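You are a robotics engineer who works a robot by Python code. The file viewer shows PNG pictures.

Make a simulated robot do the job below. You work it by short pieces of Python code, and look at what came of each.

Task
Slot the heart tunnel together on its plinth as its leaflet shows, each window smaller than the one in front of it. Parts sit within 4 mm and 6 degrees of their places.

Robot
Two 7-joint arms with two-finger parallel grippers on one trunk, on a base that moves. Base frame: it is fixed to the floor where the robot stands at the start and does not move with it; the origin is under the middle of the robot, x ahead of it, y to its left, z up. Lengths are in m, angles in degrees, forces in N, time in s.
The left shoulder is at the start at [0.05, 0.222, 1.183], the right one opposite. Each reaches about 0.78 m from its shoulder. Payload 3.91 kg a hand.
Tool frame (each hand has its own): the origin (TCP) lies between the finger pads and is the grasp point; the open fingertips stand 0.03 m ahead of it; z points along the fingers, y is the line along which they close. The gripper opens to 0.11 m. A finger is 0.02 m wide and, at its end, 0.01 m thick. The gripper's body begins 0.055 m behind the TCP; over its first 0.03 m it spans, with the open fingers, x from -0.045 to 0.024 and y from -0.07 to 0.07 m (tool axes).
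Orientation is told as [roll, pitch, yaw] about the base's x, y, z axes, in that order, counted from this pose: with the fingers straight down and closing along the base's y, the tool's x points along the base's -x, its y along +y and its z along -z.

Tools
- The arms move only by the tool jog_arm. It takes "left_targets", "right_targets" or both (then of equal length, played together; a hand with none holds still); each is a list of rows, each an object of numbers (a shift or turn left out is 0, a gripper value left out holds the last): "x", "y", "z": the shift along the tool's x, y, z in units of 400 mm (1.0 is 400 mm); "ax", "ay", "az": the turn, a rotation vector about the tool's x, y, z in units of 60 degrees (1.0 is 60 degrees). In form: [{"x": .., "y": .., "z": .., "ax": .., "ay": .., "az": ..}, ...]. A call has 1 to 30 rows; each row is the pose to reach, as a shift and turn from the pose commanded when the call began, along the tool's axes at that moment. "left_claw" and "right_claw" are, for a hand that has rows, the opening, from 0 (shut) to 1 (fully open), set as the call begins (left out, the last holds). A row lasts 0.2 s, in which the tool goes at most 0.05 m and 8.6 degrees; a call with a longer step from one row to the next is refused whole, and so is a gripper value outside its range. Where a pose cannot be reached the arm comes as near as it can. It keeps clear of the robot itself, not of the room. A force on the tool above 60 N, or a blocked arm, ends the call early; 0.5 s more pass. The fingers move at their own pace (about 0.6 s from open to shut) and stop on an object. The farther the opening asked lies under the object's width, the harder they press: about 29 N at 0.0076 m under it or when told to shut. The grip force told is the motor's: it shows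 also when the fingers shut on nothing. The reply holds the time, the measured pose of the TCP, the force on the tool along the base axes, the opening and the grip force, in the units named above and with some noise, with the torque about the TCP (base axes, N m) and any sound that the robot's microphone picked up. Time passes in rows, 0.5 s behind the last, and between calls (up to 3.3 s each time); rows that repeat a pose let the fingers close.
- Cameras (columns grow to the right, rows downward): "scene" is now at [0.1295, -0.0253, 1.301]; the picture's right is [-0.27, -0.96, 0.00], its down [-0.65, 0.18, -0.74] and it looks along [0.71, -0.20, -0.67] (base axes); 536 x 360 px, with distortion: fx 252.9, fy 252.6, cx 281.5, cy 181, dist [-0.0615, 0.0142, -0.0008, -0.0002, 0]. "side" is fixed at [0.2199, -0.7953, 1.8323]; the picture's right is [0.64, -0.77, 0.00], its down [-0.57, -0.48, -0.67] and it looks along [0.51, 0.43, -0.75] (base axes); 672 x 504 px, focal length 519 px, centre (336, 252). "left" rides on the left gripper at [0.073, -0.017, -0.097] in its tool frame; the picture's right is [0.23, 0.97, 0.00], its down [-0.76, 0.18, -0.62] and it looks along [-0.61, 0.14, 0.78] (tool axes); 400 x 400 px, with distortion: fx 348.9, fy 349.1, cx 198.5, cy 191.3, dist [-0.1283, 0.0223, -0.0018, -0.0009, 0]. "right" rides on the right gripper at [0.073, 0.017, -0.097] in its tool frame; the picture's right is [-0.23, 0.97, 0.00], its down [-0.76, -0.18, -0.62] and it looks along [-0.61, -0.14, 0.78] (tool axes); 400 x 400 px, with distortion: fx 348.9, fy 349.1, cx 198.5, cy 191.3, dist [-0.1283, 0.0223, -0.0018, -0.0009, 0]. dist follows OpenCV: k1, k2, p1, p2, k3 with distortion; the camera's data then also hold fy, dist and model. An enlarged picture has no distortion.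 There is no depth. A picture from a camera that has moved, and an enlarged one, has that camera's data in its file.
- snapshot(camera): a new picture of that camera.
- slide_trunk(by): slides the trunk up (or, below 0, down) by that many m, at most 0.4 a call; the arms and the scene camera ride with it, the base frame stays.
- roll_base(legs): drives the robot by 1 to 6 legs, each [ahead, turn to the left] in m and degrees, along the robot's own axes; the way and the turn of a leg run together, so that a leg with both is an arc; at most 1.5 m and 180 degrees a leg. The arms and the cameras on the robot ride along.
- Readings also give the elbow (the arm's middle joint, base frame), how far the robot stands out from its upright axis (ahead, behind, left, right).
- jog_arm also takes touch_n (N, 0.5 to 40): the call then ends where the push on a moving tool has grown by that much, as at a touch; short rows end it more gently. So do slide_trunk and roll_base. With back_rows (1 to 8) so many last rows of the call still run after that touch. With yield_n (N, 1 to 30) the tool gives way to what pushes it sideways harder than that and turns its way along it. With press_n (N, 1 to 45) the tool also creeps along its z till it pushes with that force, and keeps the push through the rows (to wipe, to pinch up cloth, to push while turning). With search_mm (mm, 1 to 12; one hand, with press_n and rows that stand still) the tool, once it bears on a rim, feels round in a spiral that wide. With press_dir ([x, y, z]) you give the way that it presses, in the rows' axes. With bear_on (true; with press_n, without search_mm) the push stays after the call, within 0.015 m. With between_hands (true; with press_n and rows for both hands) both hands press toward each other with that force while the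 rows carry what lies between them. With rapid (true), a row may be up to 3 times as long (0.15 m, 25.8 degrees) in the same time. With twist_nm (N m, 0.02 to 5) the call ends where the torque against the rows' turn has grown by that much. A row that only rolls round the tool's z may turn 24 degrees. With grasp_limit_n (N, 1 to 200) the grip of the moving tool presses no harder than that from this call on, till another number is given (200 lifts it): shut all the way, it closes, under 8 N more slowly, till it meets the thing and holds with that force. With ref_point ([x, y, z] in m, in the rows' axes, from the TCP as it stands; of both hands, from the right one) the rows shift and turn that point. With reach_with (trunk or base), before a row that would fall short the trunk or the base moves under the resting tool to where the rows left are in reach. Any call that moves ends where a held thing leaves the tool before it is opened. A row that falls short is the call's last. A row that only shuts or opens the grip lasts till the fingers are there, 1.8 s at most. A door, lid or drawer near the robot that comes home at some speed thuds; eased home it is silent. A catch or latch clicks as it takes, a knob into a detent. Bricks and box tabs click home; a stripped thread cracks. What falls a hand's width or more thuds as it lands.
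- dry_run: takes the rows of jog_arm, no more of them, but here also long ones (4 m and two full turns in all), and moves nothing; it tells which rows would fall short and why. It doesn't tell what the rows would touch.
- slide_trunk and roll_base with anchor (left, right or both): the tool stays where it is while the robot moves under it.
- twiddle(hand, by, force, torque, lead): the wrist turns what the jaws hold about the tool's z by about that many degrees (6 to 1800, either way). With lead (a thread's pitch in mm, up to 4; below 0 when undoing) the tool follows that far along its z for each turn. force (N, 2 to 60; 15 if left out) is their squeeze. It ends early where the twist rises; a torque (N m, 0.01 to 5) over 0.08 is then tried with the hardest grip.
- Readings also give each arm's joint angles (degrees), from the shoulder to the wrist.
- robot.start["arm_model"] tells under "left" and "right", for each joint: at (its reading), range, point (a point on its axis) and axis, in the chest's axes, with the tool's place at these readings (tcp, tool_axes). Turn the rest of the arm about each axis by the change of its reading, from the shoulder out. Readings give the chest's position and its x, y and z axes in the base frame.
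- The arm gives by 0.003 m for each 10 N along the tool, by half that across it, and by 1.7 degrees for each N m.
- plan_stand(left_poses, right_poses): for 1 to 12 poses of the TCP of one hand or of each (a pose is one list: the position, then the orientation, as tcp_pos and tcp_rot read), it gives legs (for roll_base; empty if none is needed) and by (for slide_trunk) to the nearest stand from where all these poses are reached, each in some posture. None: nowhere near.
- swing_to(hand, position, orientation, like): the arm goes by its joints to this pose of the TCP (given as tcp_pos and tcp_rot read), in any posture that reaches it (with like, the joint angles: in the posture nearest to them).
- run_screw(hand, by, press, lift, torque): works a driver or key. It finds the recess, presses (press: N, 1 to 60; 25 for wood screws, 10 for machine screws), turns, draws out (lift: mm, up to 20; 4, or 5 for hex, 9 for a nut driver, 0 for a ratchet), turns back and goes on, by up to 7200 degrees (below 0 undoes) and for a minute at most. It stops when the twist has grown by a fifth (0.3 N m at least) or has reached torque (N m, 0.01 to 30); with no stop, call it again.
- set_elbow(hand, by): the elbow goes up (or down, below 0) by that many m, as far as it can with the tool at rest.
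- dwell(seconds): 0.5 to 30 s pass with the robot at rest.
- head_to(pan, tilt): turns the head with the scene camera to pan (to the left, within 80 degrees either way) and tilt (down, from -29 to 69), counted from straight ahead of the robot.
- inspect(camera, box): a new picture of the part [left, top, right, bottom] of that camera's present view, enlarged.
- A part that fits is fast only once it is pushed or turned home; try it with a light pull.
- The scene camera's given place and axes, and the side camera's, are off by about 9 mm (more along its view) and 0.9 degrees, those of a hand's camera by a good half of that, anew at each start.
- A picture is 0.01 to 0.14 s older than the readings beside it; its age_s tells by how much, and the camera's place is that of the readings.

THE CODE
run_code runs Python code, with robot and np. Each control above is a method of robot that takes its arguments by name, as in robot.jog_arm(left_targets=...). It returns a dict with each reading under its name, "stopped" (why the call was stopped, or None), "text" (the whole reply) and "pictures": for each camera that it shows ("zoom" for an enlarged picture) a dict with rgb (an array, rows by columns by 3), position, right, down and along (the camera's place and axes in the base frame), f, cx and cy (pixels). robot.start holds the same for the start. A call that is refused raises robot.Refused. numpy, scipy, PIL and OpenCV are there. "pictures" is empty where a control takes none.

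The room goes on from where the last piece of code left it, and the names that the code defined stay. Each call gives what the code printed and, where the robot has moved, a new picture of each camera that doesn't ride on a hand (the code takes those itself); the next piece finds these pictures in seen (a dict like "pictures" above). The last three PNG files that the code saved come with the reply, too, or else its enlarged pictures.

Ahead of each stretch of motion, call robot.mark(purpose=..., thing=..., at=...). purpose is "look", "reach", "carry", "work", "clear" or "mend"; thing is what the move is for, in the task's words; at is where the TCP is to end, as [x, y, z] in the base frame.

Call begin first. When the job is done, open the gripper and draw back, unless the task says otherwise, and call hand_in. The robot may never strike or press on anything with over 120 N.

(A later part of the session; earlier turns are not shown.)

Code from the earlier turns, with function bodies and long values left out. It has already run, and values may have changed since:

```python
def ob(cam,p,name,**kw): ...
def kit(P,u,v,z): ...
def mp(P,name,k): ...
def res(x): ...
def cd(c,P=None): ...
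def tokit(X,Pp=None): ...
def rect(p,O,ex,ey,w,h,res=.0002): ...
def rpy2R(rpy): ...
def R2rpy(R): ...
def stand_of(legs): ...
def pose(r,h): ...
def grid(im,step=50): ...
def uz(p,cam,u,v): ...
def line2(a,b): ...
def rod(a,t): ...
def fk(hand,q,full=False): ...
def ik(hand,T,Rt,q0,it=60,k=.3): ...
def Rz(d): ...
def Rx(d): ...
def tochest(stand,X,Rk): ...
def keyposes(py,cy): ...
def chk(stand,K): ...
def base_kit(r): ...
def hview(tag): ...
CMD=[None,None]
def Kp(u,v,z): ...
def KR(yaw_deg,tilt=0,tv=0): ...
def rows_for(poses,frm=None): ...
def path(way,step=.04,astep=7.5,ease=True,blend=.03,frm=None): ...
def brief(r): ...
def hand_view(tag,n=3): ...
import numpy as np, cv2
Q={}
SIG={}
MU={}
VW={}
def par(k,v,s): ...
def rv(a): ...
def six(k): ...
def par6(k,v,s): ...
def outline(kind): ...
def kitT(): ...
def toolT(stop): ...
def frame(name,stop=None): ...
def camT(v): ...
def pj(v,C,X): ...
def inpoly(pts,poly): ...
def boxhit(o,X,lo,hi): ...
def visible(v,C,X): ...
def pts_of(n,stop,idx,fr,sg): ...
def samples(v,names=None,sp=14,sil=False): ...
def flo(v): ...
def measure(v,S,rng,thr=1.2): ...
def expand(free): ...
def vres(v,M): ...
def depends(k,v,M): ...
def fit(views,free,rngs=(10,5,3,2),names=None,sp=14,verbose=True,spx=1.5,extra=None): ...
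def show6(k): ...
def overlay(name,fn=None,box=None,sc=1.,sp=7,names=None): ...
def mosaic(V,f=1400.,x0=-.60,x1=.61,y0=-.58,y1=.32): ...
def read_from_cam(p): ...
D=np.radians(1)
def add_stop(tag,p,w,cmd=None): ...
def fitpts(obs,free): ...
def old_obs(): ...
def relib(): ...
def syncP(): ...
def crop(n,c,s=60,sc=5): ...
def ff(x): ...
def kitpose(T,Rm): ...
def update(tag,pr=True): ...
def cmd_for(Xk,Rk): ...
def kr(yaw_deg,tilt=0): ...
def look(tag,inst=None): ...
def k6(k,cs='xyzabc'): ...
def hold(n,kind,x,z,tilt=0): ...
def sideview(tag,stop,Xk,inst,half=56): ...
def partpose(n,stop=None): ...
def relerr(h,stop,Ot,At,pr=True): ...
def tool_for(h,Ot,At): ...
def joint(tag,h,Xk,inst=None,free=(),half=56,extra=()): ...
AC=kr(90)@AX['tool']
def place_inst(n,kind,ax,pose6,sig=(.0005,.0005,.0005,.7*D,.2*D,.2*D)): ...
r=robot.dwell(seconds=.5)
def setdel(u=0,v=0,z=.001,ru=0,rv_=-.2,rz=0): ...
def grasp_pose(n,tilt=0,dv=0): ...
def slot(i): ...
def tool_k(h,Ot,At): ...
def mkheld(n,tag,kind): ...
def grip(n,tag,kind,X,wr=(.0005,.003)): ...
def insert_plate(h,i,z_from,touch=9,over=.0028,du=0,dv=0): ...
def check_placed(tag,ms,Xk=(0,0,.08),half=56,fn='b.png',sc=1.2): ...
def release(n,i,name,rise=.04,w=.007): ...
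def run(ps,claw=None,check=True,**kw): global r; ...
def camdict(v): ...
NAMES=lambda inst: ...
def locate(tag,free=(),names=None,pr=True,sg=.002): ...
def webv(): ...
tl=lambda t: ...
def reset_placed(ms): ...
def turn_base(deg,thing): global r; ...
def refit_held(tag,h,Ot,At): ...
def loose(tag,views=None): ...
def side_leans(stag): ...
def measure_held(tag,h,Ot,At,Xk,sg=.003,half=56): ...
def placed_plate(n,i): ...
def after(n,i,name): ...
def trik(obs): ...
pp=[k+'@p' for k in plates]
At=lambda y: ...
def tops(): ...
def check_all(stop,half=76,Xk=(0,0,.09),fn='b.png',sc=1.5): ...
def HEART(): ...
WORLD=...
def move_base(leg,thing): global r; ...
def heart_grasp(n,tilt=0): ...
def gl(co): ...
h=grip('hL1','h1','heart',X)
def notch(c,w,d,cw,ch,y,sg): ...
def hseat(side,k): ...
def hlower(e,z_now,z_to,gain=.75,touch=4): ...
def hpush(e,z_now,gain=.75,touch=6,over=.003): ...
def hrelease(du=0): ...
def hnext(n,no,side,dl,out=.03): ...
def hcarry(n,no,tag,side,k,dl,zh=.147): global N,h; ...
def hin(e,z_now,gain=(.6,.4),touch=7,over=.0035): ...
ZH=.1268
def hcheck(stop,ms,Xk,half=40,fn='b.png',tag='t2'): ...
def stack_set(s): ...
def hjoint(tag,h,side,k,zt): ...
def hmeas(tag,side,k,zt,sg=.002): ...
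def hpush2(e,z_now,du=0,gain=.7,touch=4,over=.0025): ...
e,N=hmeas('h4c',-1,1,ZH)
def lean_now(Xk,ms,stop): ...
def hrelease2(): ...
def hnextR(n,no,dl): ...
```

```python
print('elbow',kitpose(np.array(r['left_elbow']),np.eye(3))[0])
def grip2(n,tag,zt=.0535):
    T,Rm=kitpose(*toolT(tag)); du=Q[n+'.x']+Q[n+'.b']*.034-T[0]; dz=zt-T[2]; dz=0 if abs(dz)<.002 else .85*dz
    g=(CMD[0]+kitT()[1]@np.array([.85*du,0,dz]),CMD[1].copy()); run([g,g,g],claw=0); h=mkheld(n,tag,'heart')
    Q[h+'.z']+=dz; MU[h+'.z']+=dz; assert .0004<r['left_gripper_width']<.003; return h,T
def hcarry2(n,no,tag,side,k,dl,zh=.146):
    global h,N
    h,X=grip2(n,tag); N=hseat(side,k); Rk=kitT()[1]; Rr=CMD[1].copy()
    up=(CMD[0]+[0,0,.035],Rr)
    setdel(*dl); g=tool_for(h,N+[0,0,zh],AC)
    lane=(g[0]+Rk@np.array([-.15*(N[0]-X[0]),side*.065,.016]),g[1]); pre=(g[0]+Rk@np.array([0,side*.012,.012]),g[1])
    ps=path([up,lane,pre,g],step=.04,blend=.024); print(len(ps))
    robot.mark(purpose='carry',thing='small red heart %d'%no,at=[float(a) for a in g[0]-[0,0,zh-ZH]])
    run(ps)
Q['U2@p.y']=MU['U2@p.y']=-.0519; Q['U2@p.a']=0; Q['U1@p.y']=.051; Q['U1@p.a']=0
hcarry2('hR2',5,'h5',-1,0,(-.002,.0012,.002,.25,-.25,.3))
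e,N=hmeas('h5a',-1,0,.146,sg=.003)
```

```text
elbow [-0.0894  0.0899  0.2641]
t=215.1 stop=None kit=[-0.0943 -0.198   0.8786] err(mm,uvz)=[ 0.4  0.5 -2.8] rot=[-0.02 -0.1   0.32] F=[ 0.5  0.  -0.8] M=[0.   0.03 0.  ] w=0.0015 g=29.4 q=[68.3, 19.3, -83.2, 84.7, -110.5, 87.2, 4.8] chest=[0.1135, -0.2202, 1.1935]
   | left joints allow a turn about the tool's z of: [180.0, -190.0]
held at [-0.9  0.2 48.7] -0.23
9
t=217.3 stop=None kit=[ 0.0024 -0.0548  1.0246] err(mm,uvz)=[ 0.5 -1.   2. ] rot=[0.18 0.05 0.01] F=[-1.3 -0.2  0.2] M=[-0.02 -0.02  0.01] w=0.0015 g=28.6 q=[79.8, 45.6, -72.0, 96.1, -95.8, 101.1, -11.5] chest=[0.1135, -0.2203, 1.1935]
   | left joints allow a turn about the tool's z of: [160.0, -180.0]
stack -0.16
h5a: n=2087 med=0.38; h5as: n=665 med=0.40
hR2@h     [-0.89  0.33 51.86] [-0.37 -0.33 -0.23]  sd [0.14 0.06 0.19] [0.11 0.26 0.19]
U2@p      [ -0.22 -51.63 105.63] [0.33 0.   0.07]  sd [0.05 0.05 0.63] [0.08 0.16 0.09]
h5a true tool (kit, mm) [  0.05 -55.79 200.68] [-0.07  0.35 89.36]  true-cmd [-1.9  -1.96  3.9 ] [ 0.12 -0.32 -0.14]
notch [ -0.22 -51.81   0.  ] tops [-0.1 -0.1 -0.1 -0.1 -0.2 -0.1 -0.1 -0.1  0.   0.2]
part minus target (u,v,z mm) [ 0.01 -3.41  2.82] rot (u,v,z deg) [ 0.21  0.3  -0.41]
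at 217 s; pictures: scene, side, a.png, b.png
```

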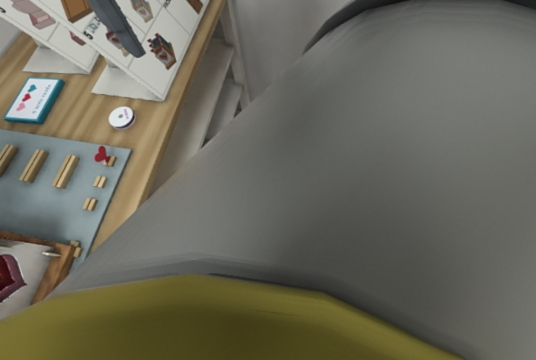

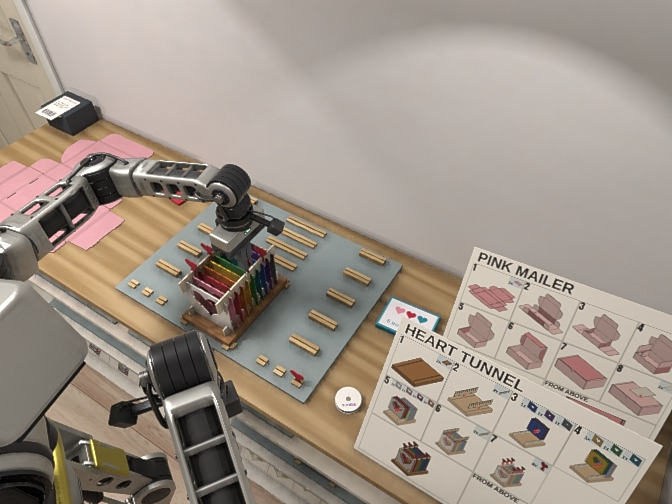

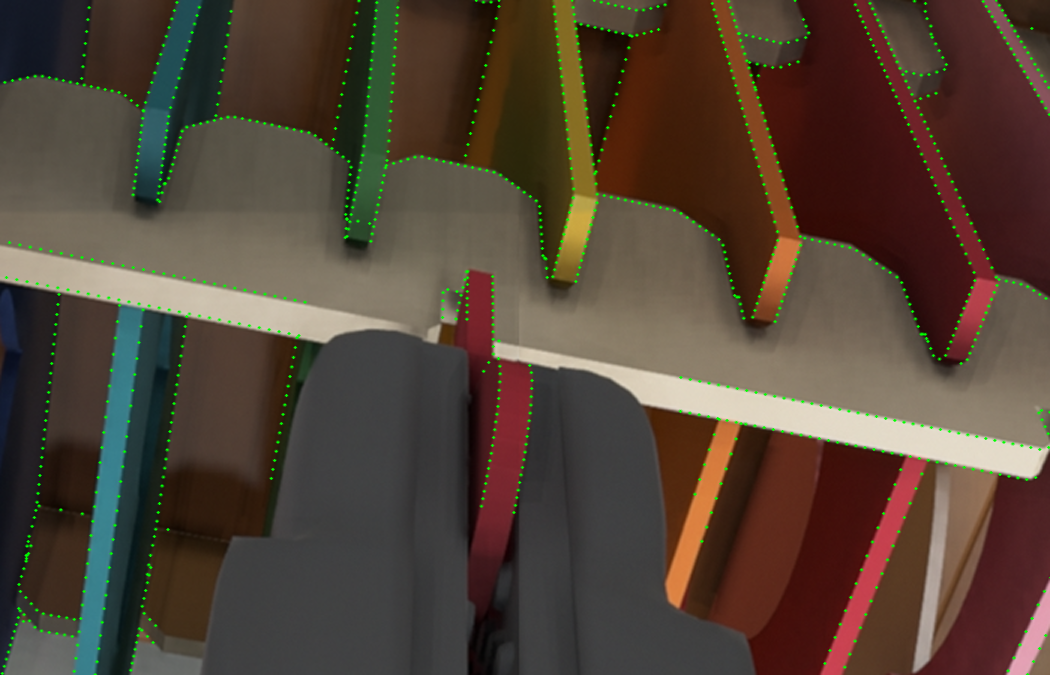

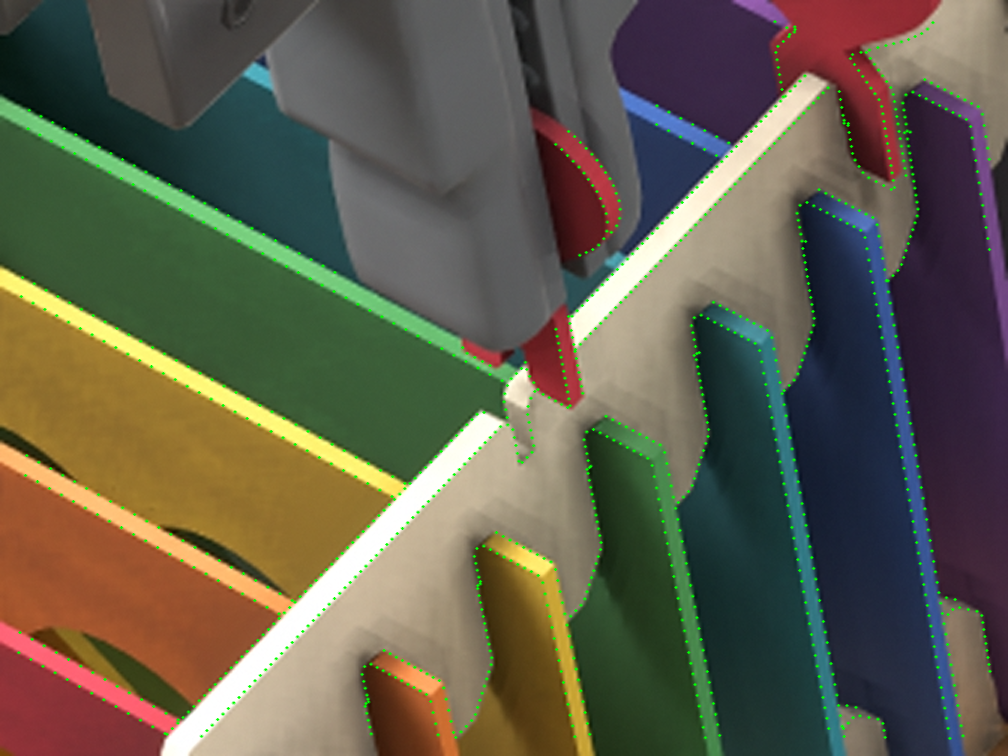

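```python
hlower(e,.146+e[2],.139,gain=.8,touch=3)
e,N=hmeas('h5b',-1,0,.139)
```

```text
t=218.2 stop=None kit=[ 0.0015 -0.0517  1.0135] err(mm,uvz)=[-0.5 -0.6  0.7] rot=[ 0.38 -0.15  0.11] F=[-0.4  0.5  0.3] M=[-0.04  0.01 -0.03] w=0.0015 g=29.4 q=[78.6, 46.3, -72.5, 96.6, -96.6, 99.9, -11.8] chest=[0.1134, -0.2202, 1.1935]
   | left joints allow a turn about the tool's z of: [160.0, -180.0]
stack -0.11
h5b: n=2119 med=0.35; h5bs: n=597 med=0.45
hR2@h     [-0.93  0.36 52.06] [-0.39 -0.31 -0.24]  sd [0.14 0.06 0.2 ] [0.11 0.26 0.19]
U2@p      [ -0.18 -51.6  105.63] [0.53 0.   0.07]  sd [0.05 0.05 0.63] [0.08 0.16 0.09]
h5b true tool (kit, mm) [  0.24 -52.25 189.37] [-0.03  0.18 89.42]  true-cmd [-1.71 -1.15  2.4 ] [ 0.29 -0.28 -0.08]
notch [ -0.18 -51.89   0.  ] tops [-0.  -0.  -0.  -0.1 -0.  -0.1 -0.1 -0.1  0.1  0.3]
part minus target (u,v,z mm) [ 0.09  0.41 -1.7 ] rot (u,v,z deg) [ 0.35  0.35 -0.34]
at 218 s; pictures: scene, side, a.png, b.png
```

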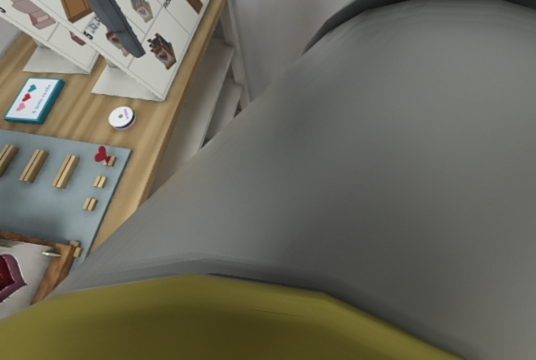

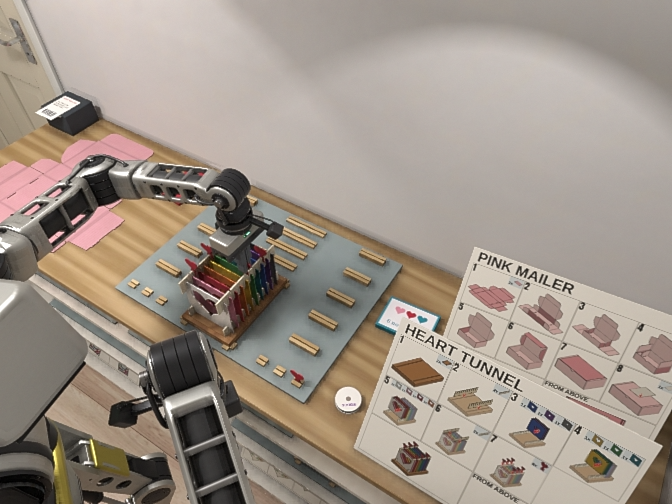

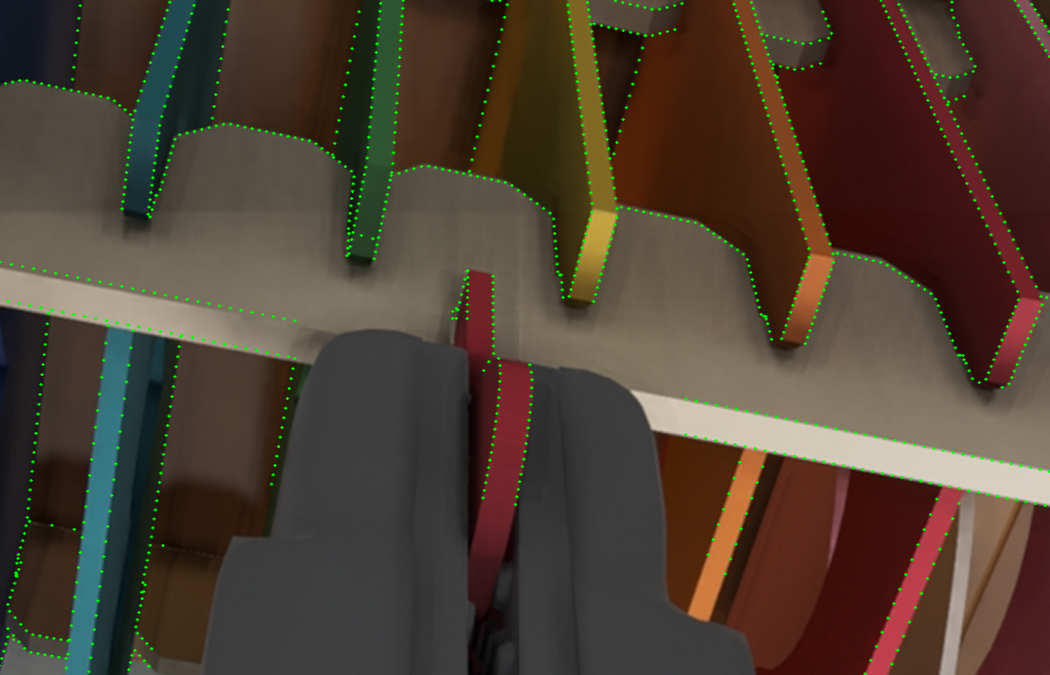

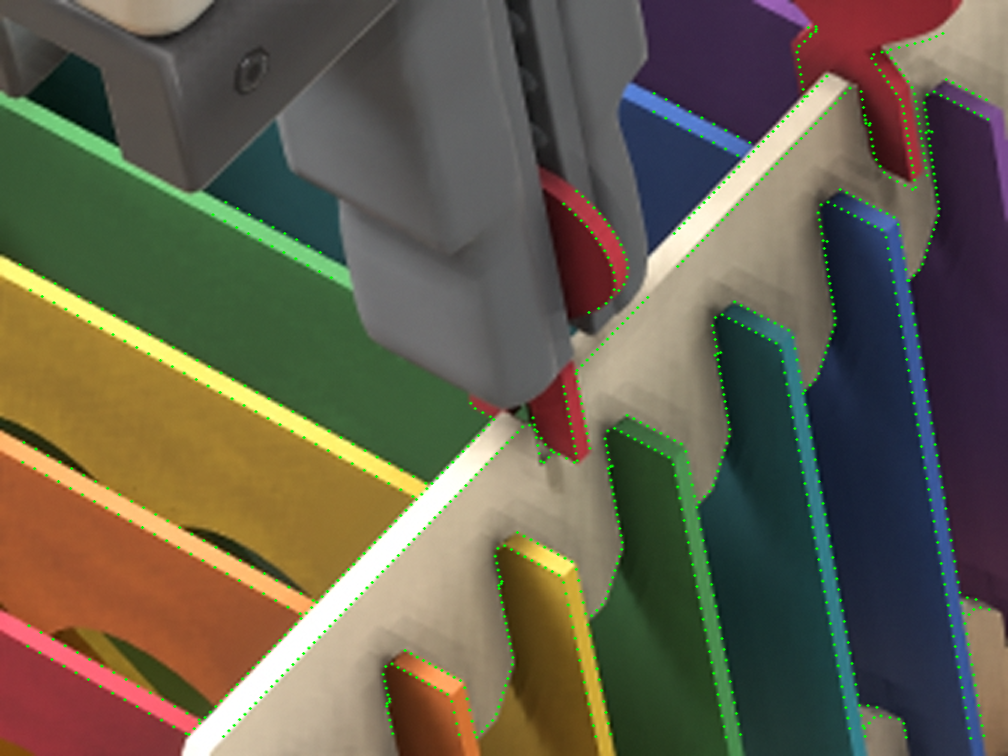

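```python
hpush2(e,.139+e[2],du=0,gain=.6)
e,N=hmeas('h5c',-1,0,ZH)
```

```text
t=219.5 stop=stopped in row 4 (left hand): the force on the tool changed by as much as was asked; the commanded pose now lies on the row's line, as far along as the tool got kit=[-0.0001 -0.0508  1.0086] err(mm,uvz)=[-2.   0.5  0.7] rot=[ 0.28 -0.15  0.11] F=[0.1 0.2 1. ] M=[ 0.03  0.04 -0.01] w=0.0015 g=28.0 q=[78.0, 46.5, -72.6, 97.0, -97.0, 99.3, -11.7] chest=[0.1135, -0.2202, 1.1935]
   | left joints allow a turn about the tool's z of: [160.0, -180.0] / stopped in row 4 (left hand): the force on the tool changed by as much as was asked; the commanded pose now lies on the row's line, as far along as the tool got
stack -0.85
h5c: n=2178 med=0.33; h5cs: n=582 med=0.33
hR2@h     [-1.08  0.38 52.13] [-0.37 -0.3  -0.23]  sd [0.13 0.06 0.19] [0.11 0.26 0.19]
U2@p      [ -0.67 -52.93 105.63] [-3.93  0.    0.07]  sd [0.04 0.03 0.63] [0.05 0.16 0.09]
h5c true tool (kit, mm) [ -0.57 -51.52 184.54] [-0.03  0.17 89.43]  true-cmd [-2.47 -0.17  2.47] [ 0.31 -0.28 -0.07]
notch [ -0.67 -50.73   0.  ] tops [-0.5 -0.5 -0.5 -0.5 -0.5 -0.6 -0.6 -0.6 -0.4 -0.2]
part minus target (u,v,z mm) [-0.25  0.15  5.6 ] rot (u,v,z deg) [ 0.36  0.34 -0.34]
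at 219 s; pictures: scene, side, a.png, b.png
```

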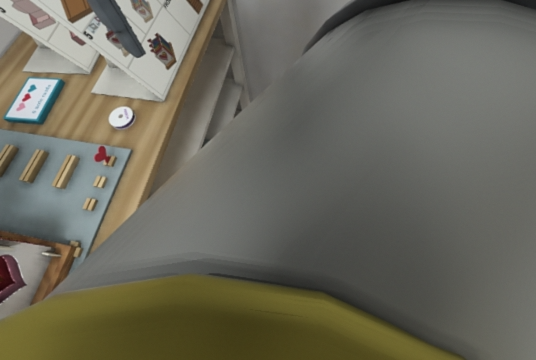

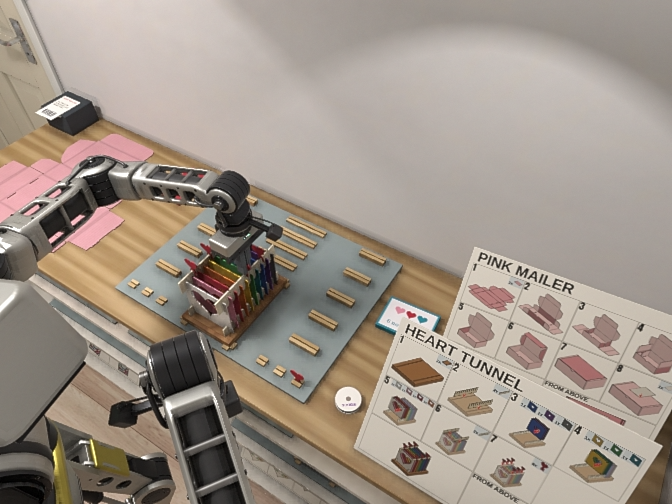

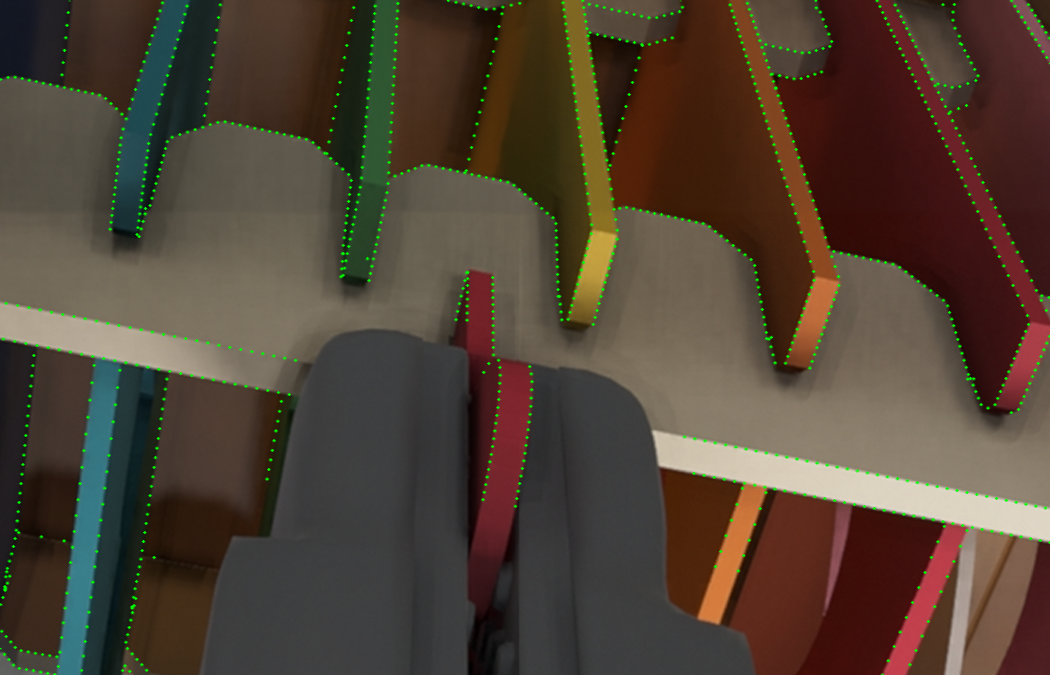

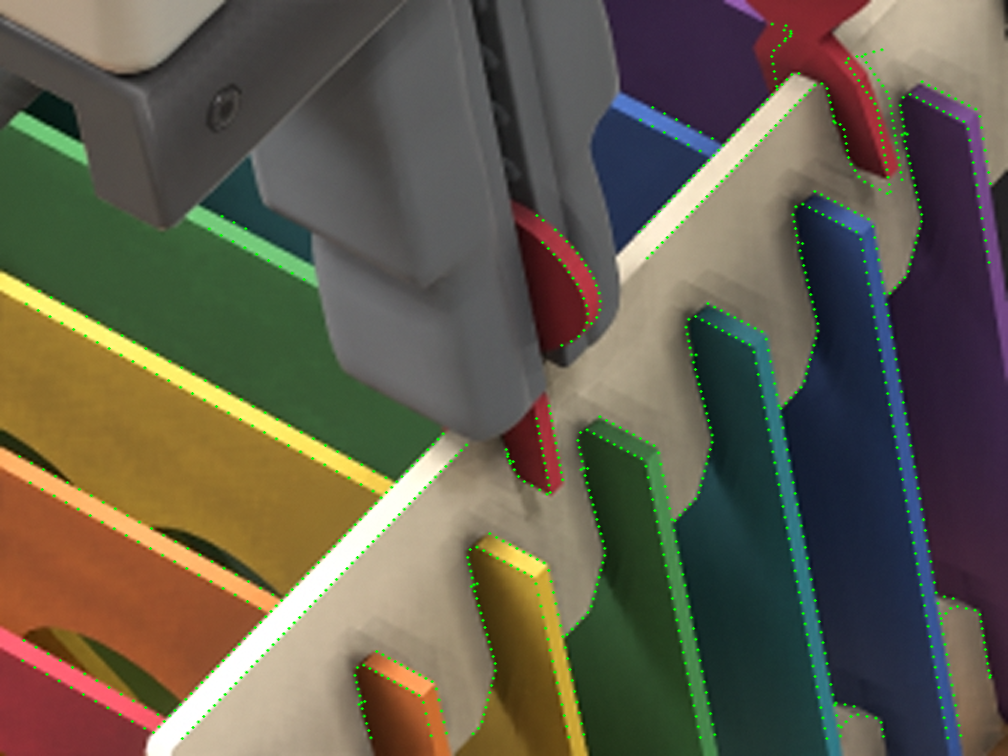

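```python
robot.mark(purpose='mend',thing='small red heart 5',at=[float(a) for a in CMD[0]-[0,0,.0056]])
Rk=kitT()[1]; lat=Rk@np.array([.0005,-.0013,0]); Rr=CMD[1].copy(); z_now=ZH+e[2]
run([(CMD[0]+lat,Rr)]+[(CMD[0]+lat+[0,0,z_-z_now],Rr) for z_ in(.131,.129,ZH,ZH-.0013,ZH-.0025)],touch_n=5)
e,N=hmeas('h5d',-1,0,ZH)
```

```text
t=221.5 stop=stopped in row 6 (left hand): the force on the tool changed by as much as was asked; the commanded pose now lies on the row's line, as far along as the tool got kit=[ 0.0016 -0.0511  1.0038] err(mm,uvz)=[-0.8  1.6  0.7] rot=[ 0.28 -0.15  0.11] F=[-0.9  0.4  0.8] M=[-0.01  0.02  0.02] w=0.0015 g=29.2 q=[77.5, 46.3, -72.9, 96.6, -97.4, 98.8, -11.9] chest=[0.1133, -0.2202, 1.1935]
   | left joints allow a turn about the tool's z of: [160.0, -180.0] / stopped in row 6 (left hand): the force on the tool changed by as much as was asked; the commanded pose now lies on the row's line, as far along as the tool got
stack -0.04
h5d: n=2172 med=0.30; h5ds: n=553 med=0.35
hR2@h     [-1.21  0.4  52.41] [-0.33 -0.23 -0.22]  sd [0.14 0.07 0.2 ] [0.11 0.28 0.19]
U2@p      [  0.08 -51.83 105.63] [0.1  0.   0.07]  sd [0.04 0.03 0.63] [0.05 0.16 0.09]
h5d true tool (kit, mm) [  0.41 -52.98 179.71] [-0.    0.12 89.43]  true-cmd [-1.98 -0.33  2.45] [ 0.36 -0.25 -0.07]
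notch [  0.08 -51.89   0.  ] tops [ 0.2  0.2  0.2  0.   0.  -0.  -0.1 -0.1  0.1  0.2]
part minus target (u,v,z mm) [-0.06  0.01  0.5 ] rot (u,v,z deg) [ 0.34  0.33 -0.35]
at 221 s; pictures: scene, side, a.png, b.png
```

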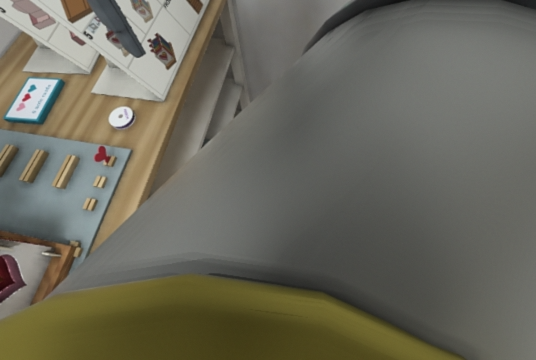

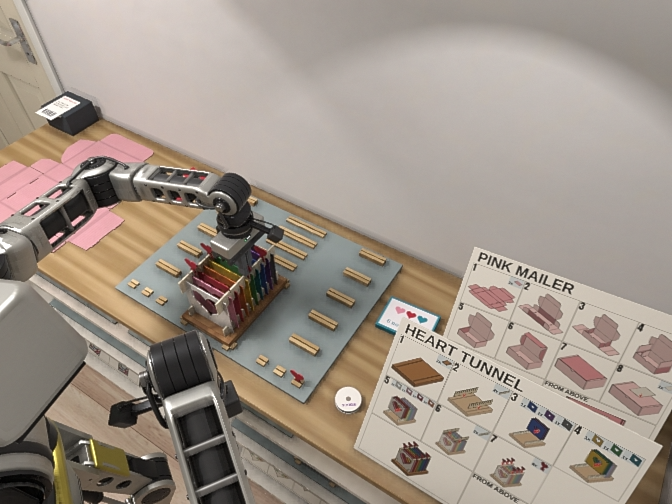

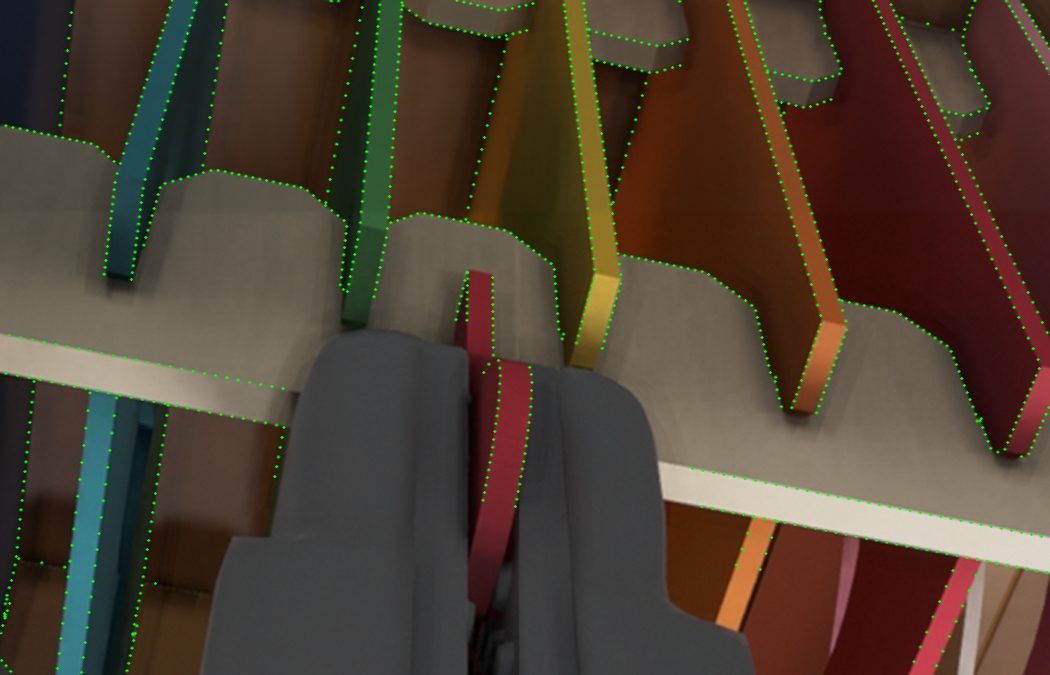

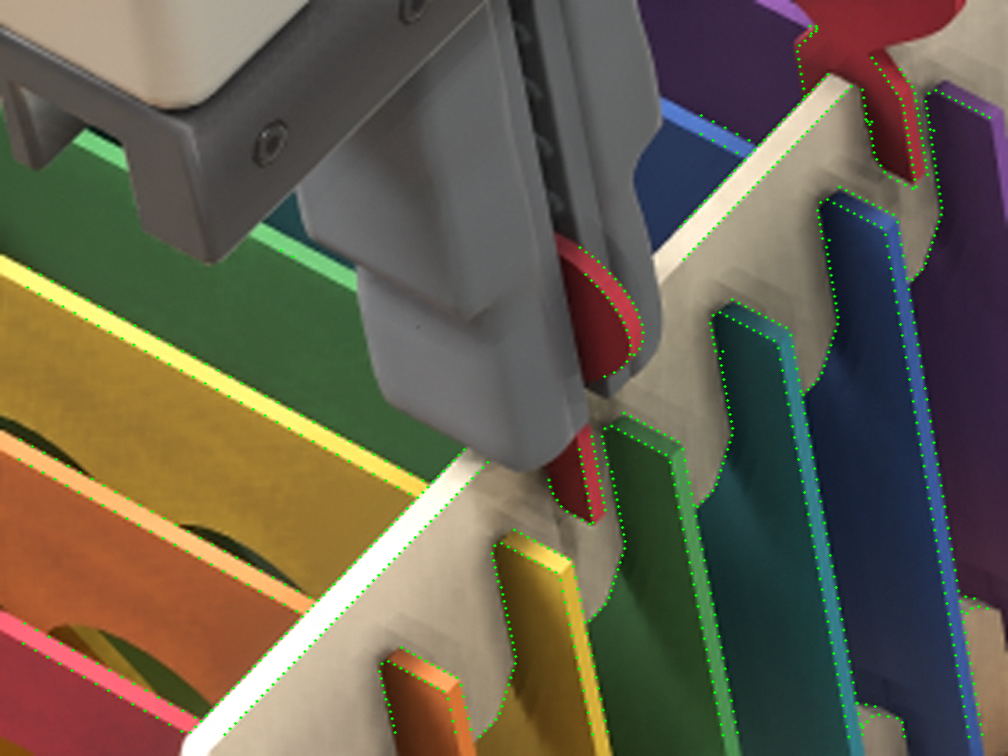

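```python
place_inst('hR2','heart','cross',[N[0],N[1],ZH,0,0,0],sig=(.001,.0005,.001,.7*D,.7*D,.5*D))
hrelease2()
lean_now((-.03,0,.13),['red@p','pink@p','white@p'],'h5d'); overlay('ln','c.png',sc=1.5)
X=hnextR('hR3',6,(-.001,-.001,-.001,.15,-.05,.2))
print('elbow',kitpose(np.array(r['left_elbow']),np.eye(3))[0])
look('h6'); SIG['eh6.z']=.0012; SIG['eh6.y']=.0015; locate('h6',['hR3'],sg=.004); overlay('h6','a.png',box=[450,350,1150,1100],sc=1)
lean_now((0.05,0,.13),['gray@p','purple@p','blue@p'],'h6'); overlay('ln','b.png',sc=1.5)
```

```text
t=222.0 stop=None kit=[ 0.0017 -0.0511  1.0037] err(mm,uvz)=[-0.7  1.5  0.6] rot=[ 0.38 -0.15  0.11] F=[-0.9 -0.6  0.7] M=[0.01 0.03 0.01] w=0.0235 g=0.1 q=[77.5, 46.3, -72.9, 96.6, -97.4, 98.8, -11.9] chest=[0.1135, -0.2202, 1.1935]
   | left joints allow a turn about the tool's z of: [160.0, -180.0]
tops [0.31 0.1  0.04]
10
t=225.0 stop=None kit=[-0.0918 -0.2448  0.8795] err(mm,uvz)=[ 3.2  0.8 -1.3] rot=[ 0.05 -0.25  0.22] F=[-0.7  0.3  0.3] M=[ 0.   -0.04 -0.01] w=0.0235 g=0.1 q=[70.1, 9.7, -83.7, 71.7, -109.7, 86.3, 1.6] chest=[0.1134, -0.2202, 1.1935]
   | left joints allow a turn about the tool's z of: [170.0, -190.0]
elbow [-0.1058  0.0396  0.2678]
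h6: n=85 med=0.15
score 0.93
eh6       [ 0.22 -1.13 -0.47] [ 0.01  0.   -0.01]  sd [1.67 1.21 0.76] [0.15 0.15 0.15]
hR3       [ -96.12 -244.4     0.  ] [0.   0.05 0.18]  sd [1.66 1.25 0.  ] [0.   0.2  0.18]
h6 true tool (kit, mm) [ -93.74 -244.93   54.69] [-0.2   0.02 90.01]  true-cmd [ 1.26  0.63 -0.31] [ 0.13 -0.25  0.21]
tops [-0.19 -0.11 -0.02]
at 225 s; pictures: scene, side, c.png, a.png, b.png
```

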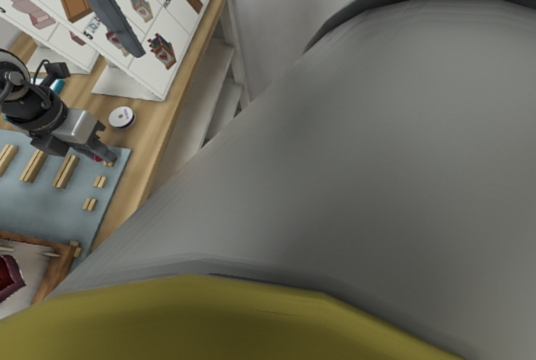

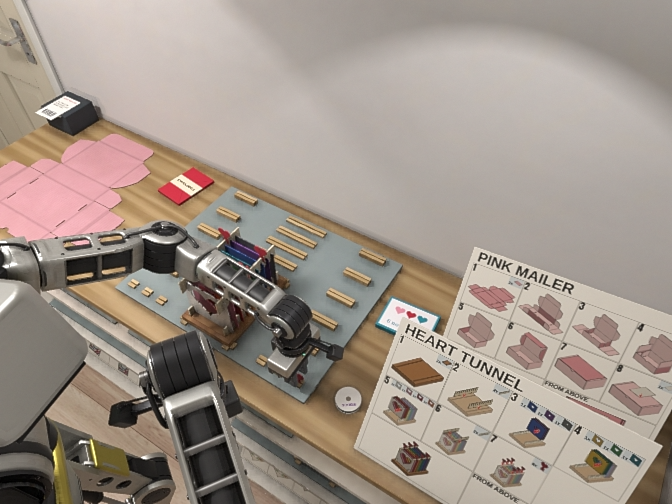

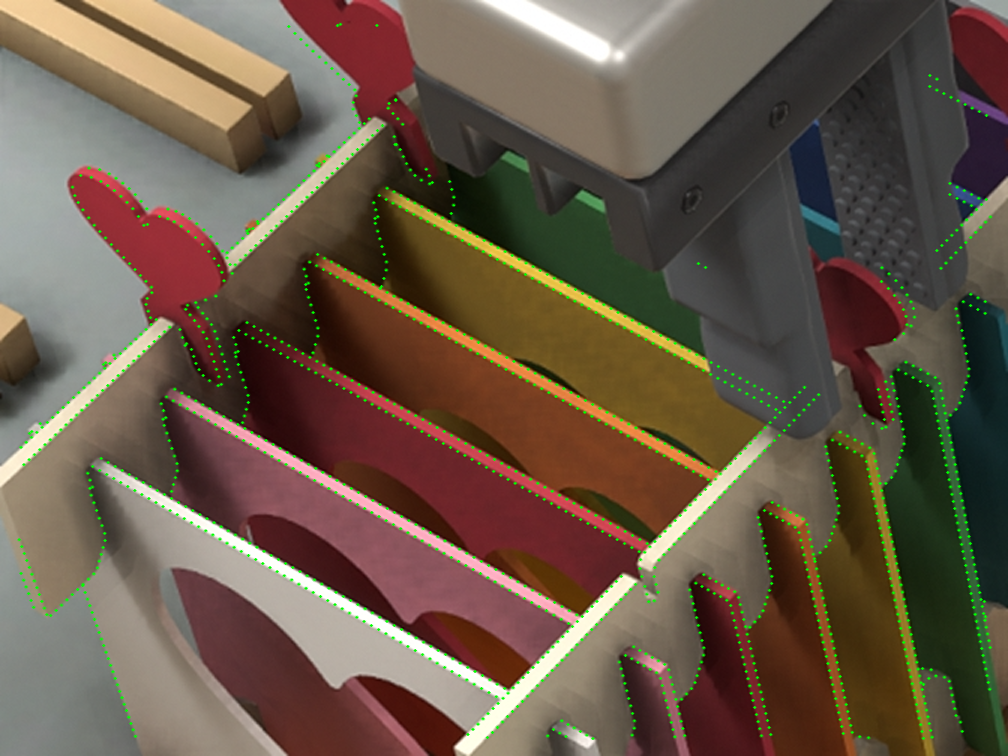

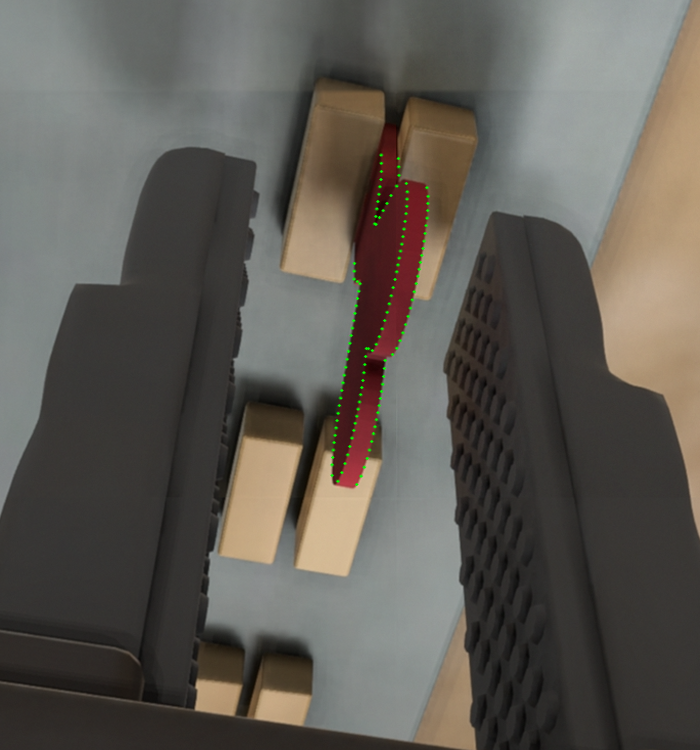

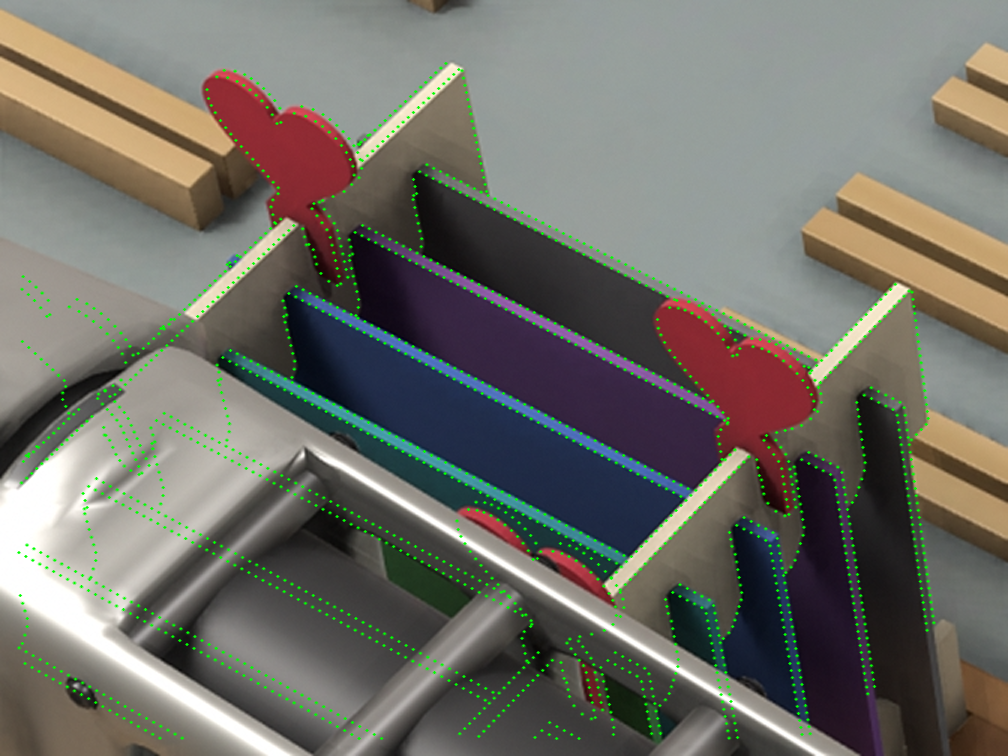

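```python
hcarry2('hR3',6,'h6',-1,-1,(-.002,-.0005,.003,.25,-.28,.05))
e,N=hmeas('h6a',-1,-1,.146,sg=.003)
overlay('h6a','c.png')
```

```text
t=226.1 stop=None kit=[-0.0939 -0.2444  0.88  ] err(mm,uvz)=[ 3.1  1.2 -0.8] rot=[ 0.05 -0.35  0.32] F=[0.7 0.7 1.2] M=[ 0.03 -0.03  0.02] w=0.0011 g=29.3 q=[70.1, 9.6, -83.8, 72.1, -109.8, 86.4, 2.1] chest=[0.1135, -0.2202, 1.1935]
   | left joints allow a turn about the tool's z of: [170.0, -190.0]
held at [-0.6  0.2 54.7] -0.02
9
t=228.5 stop=None kit=[-0.0537 -0.0514  1.0232] err(mm,uvz)=[-1.3  0.5 -0.3] rot=[ 0.27 -0.08  0.37] F=[0.5 0.  0.5] M=[-0.01  0.   -0.01] w=0.0011 g=29.0 q=[81.0, 48.4, -74.9, 109.0, -92.8, 99.9, -0.3] chest=[0.1134, -0.2202, 1.1938]
   | left joints allow a turn about the tool's z of: [170.0, -170.0]
stack -0.03
h6a: n=1802 med=0.26; h6as: n=600 med=0.26
hR3@h     [-0.56  0.21 54.58] [ 0.06 -0.2  -0.19]  sd [0.12 0.06 0.19] [0.1  0.25 0.19]
U2@p      [ -0.2  -51.89 105.63] [-0.13  0.    0.07]  sd [0.04 0.03 0.63] [0.05 0.16 0.09]
h6a true tool (kit, mm) [-55.37 -51.41 199.93] [ 0.   -0.03 89.87]  true-cmd [-2.9   0.52  2.24] [ 0.3  -0.28  0.12]
notch [-54.78 -51.82   0.  ] tops [-0.  -0.   0.2  0.2  0.   0.  -0.  -0.  -0.1 -0.1]
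part minus target (u,v,z mm) [-0.8   1.   -0.65] rot (u,v,z deg) [ 0.25 -0.05  0.05]
at 229 s; pictures: scene, side, a.png, b.png, c.png
```

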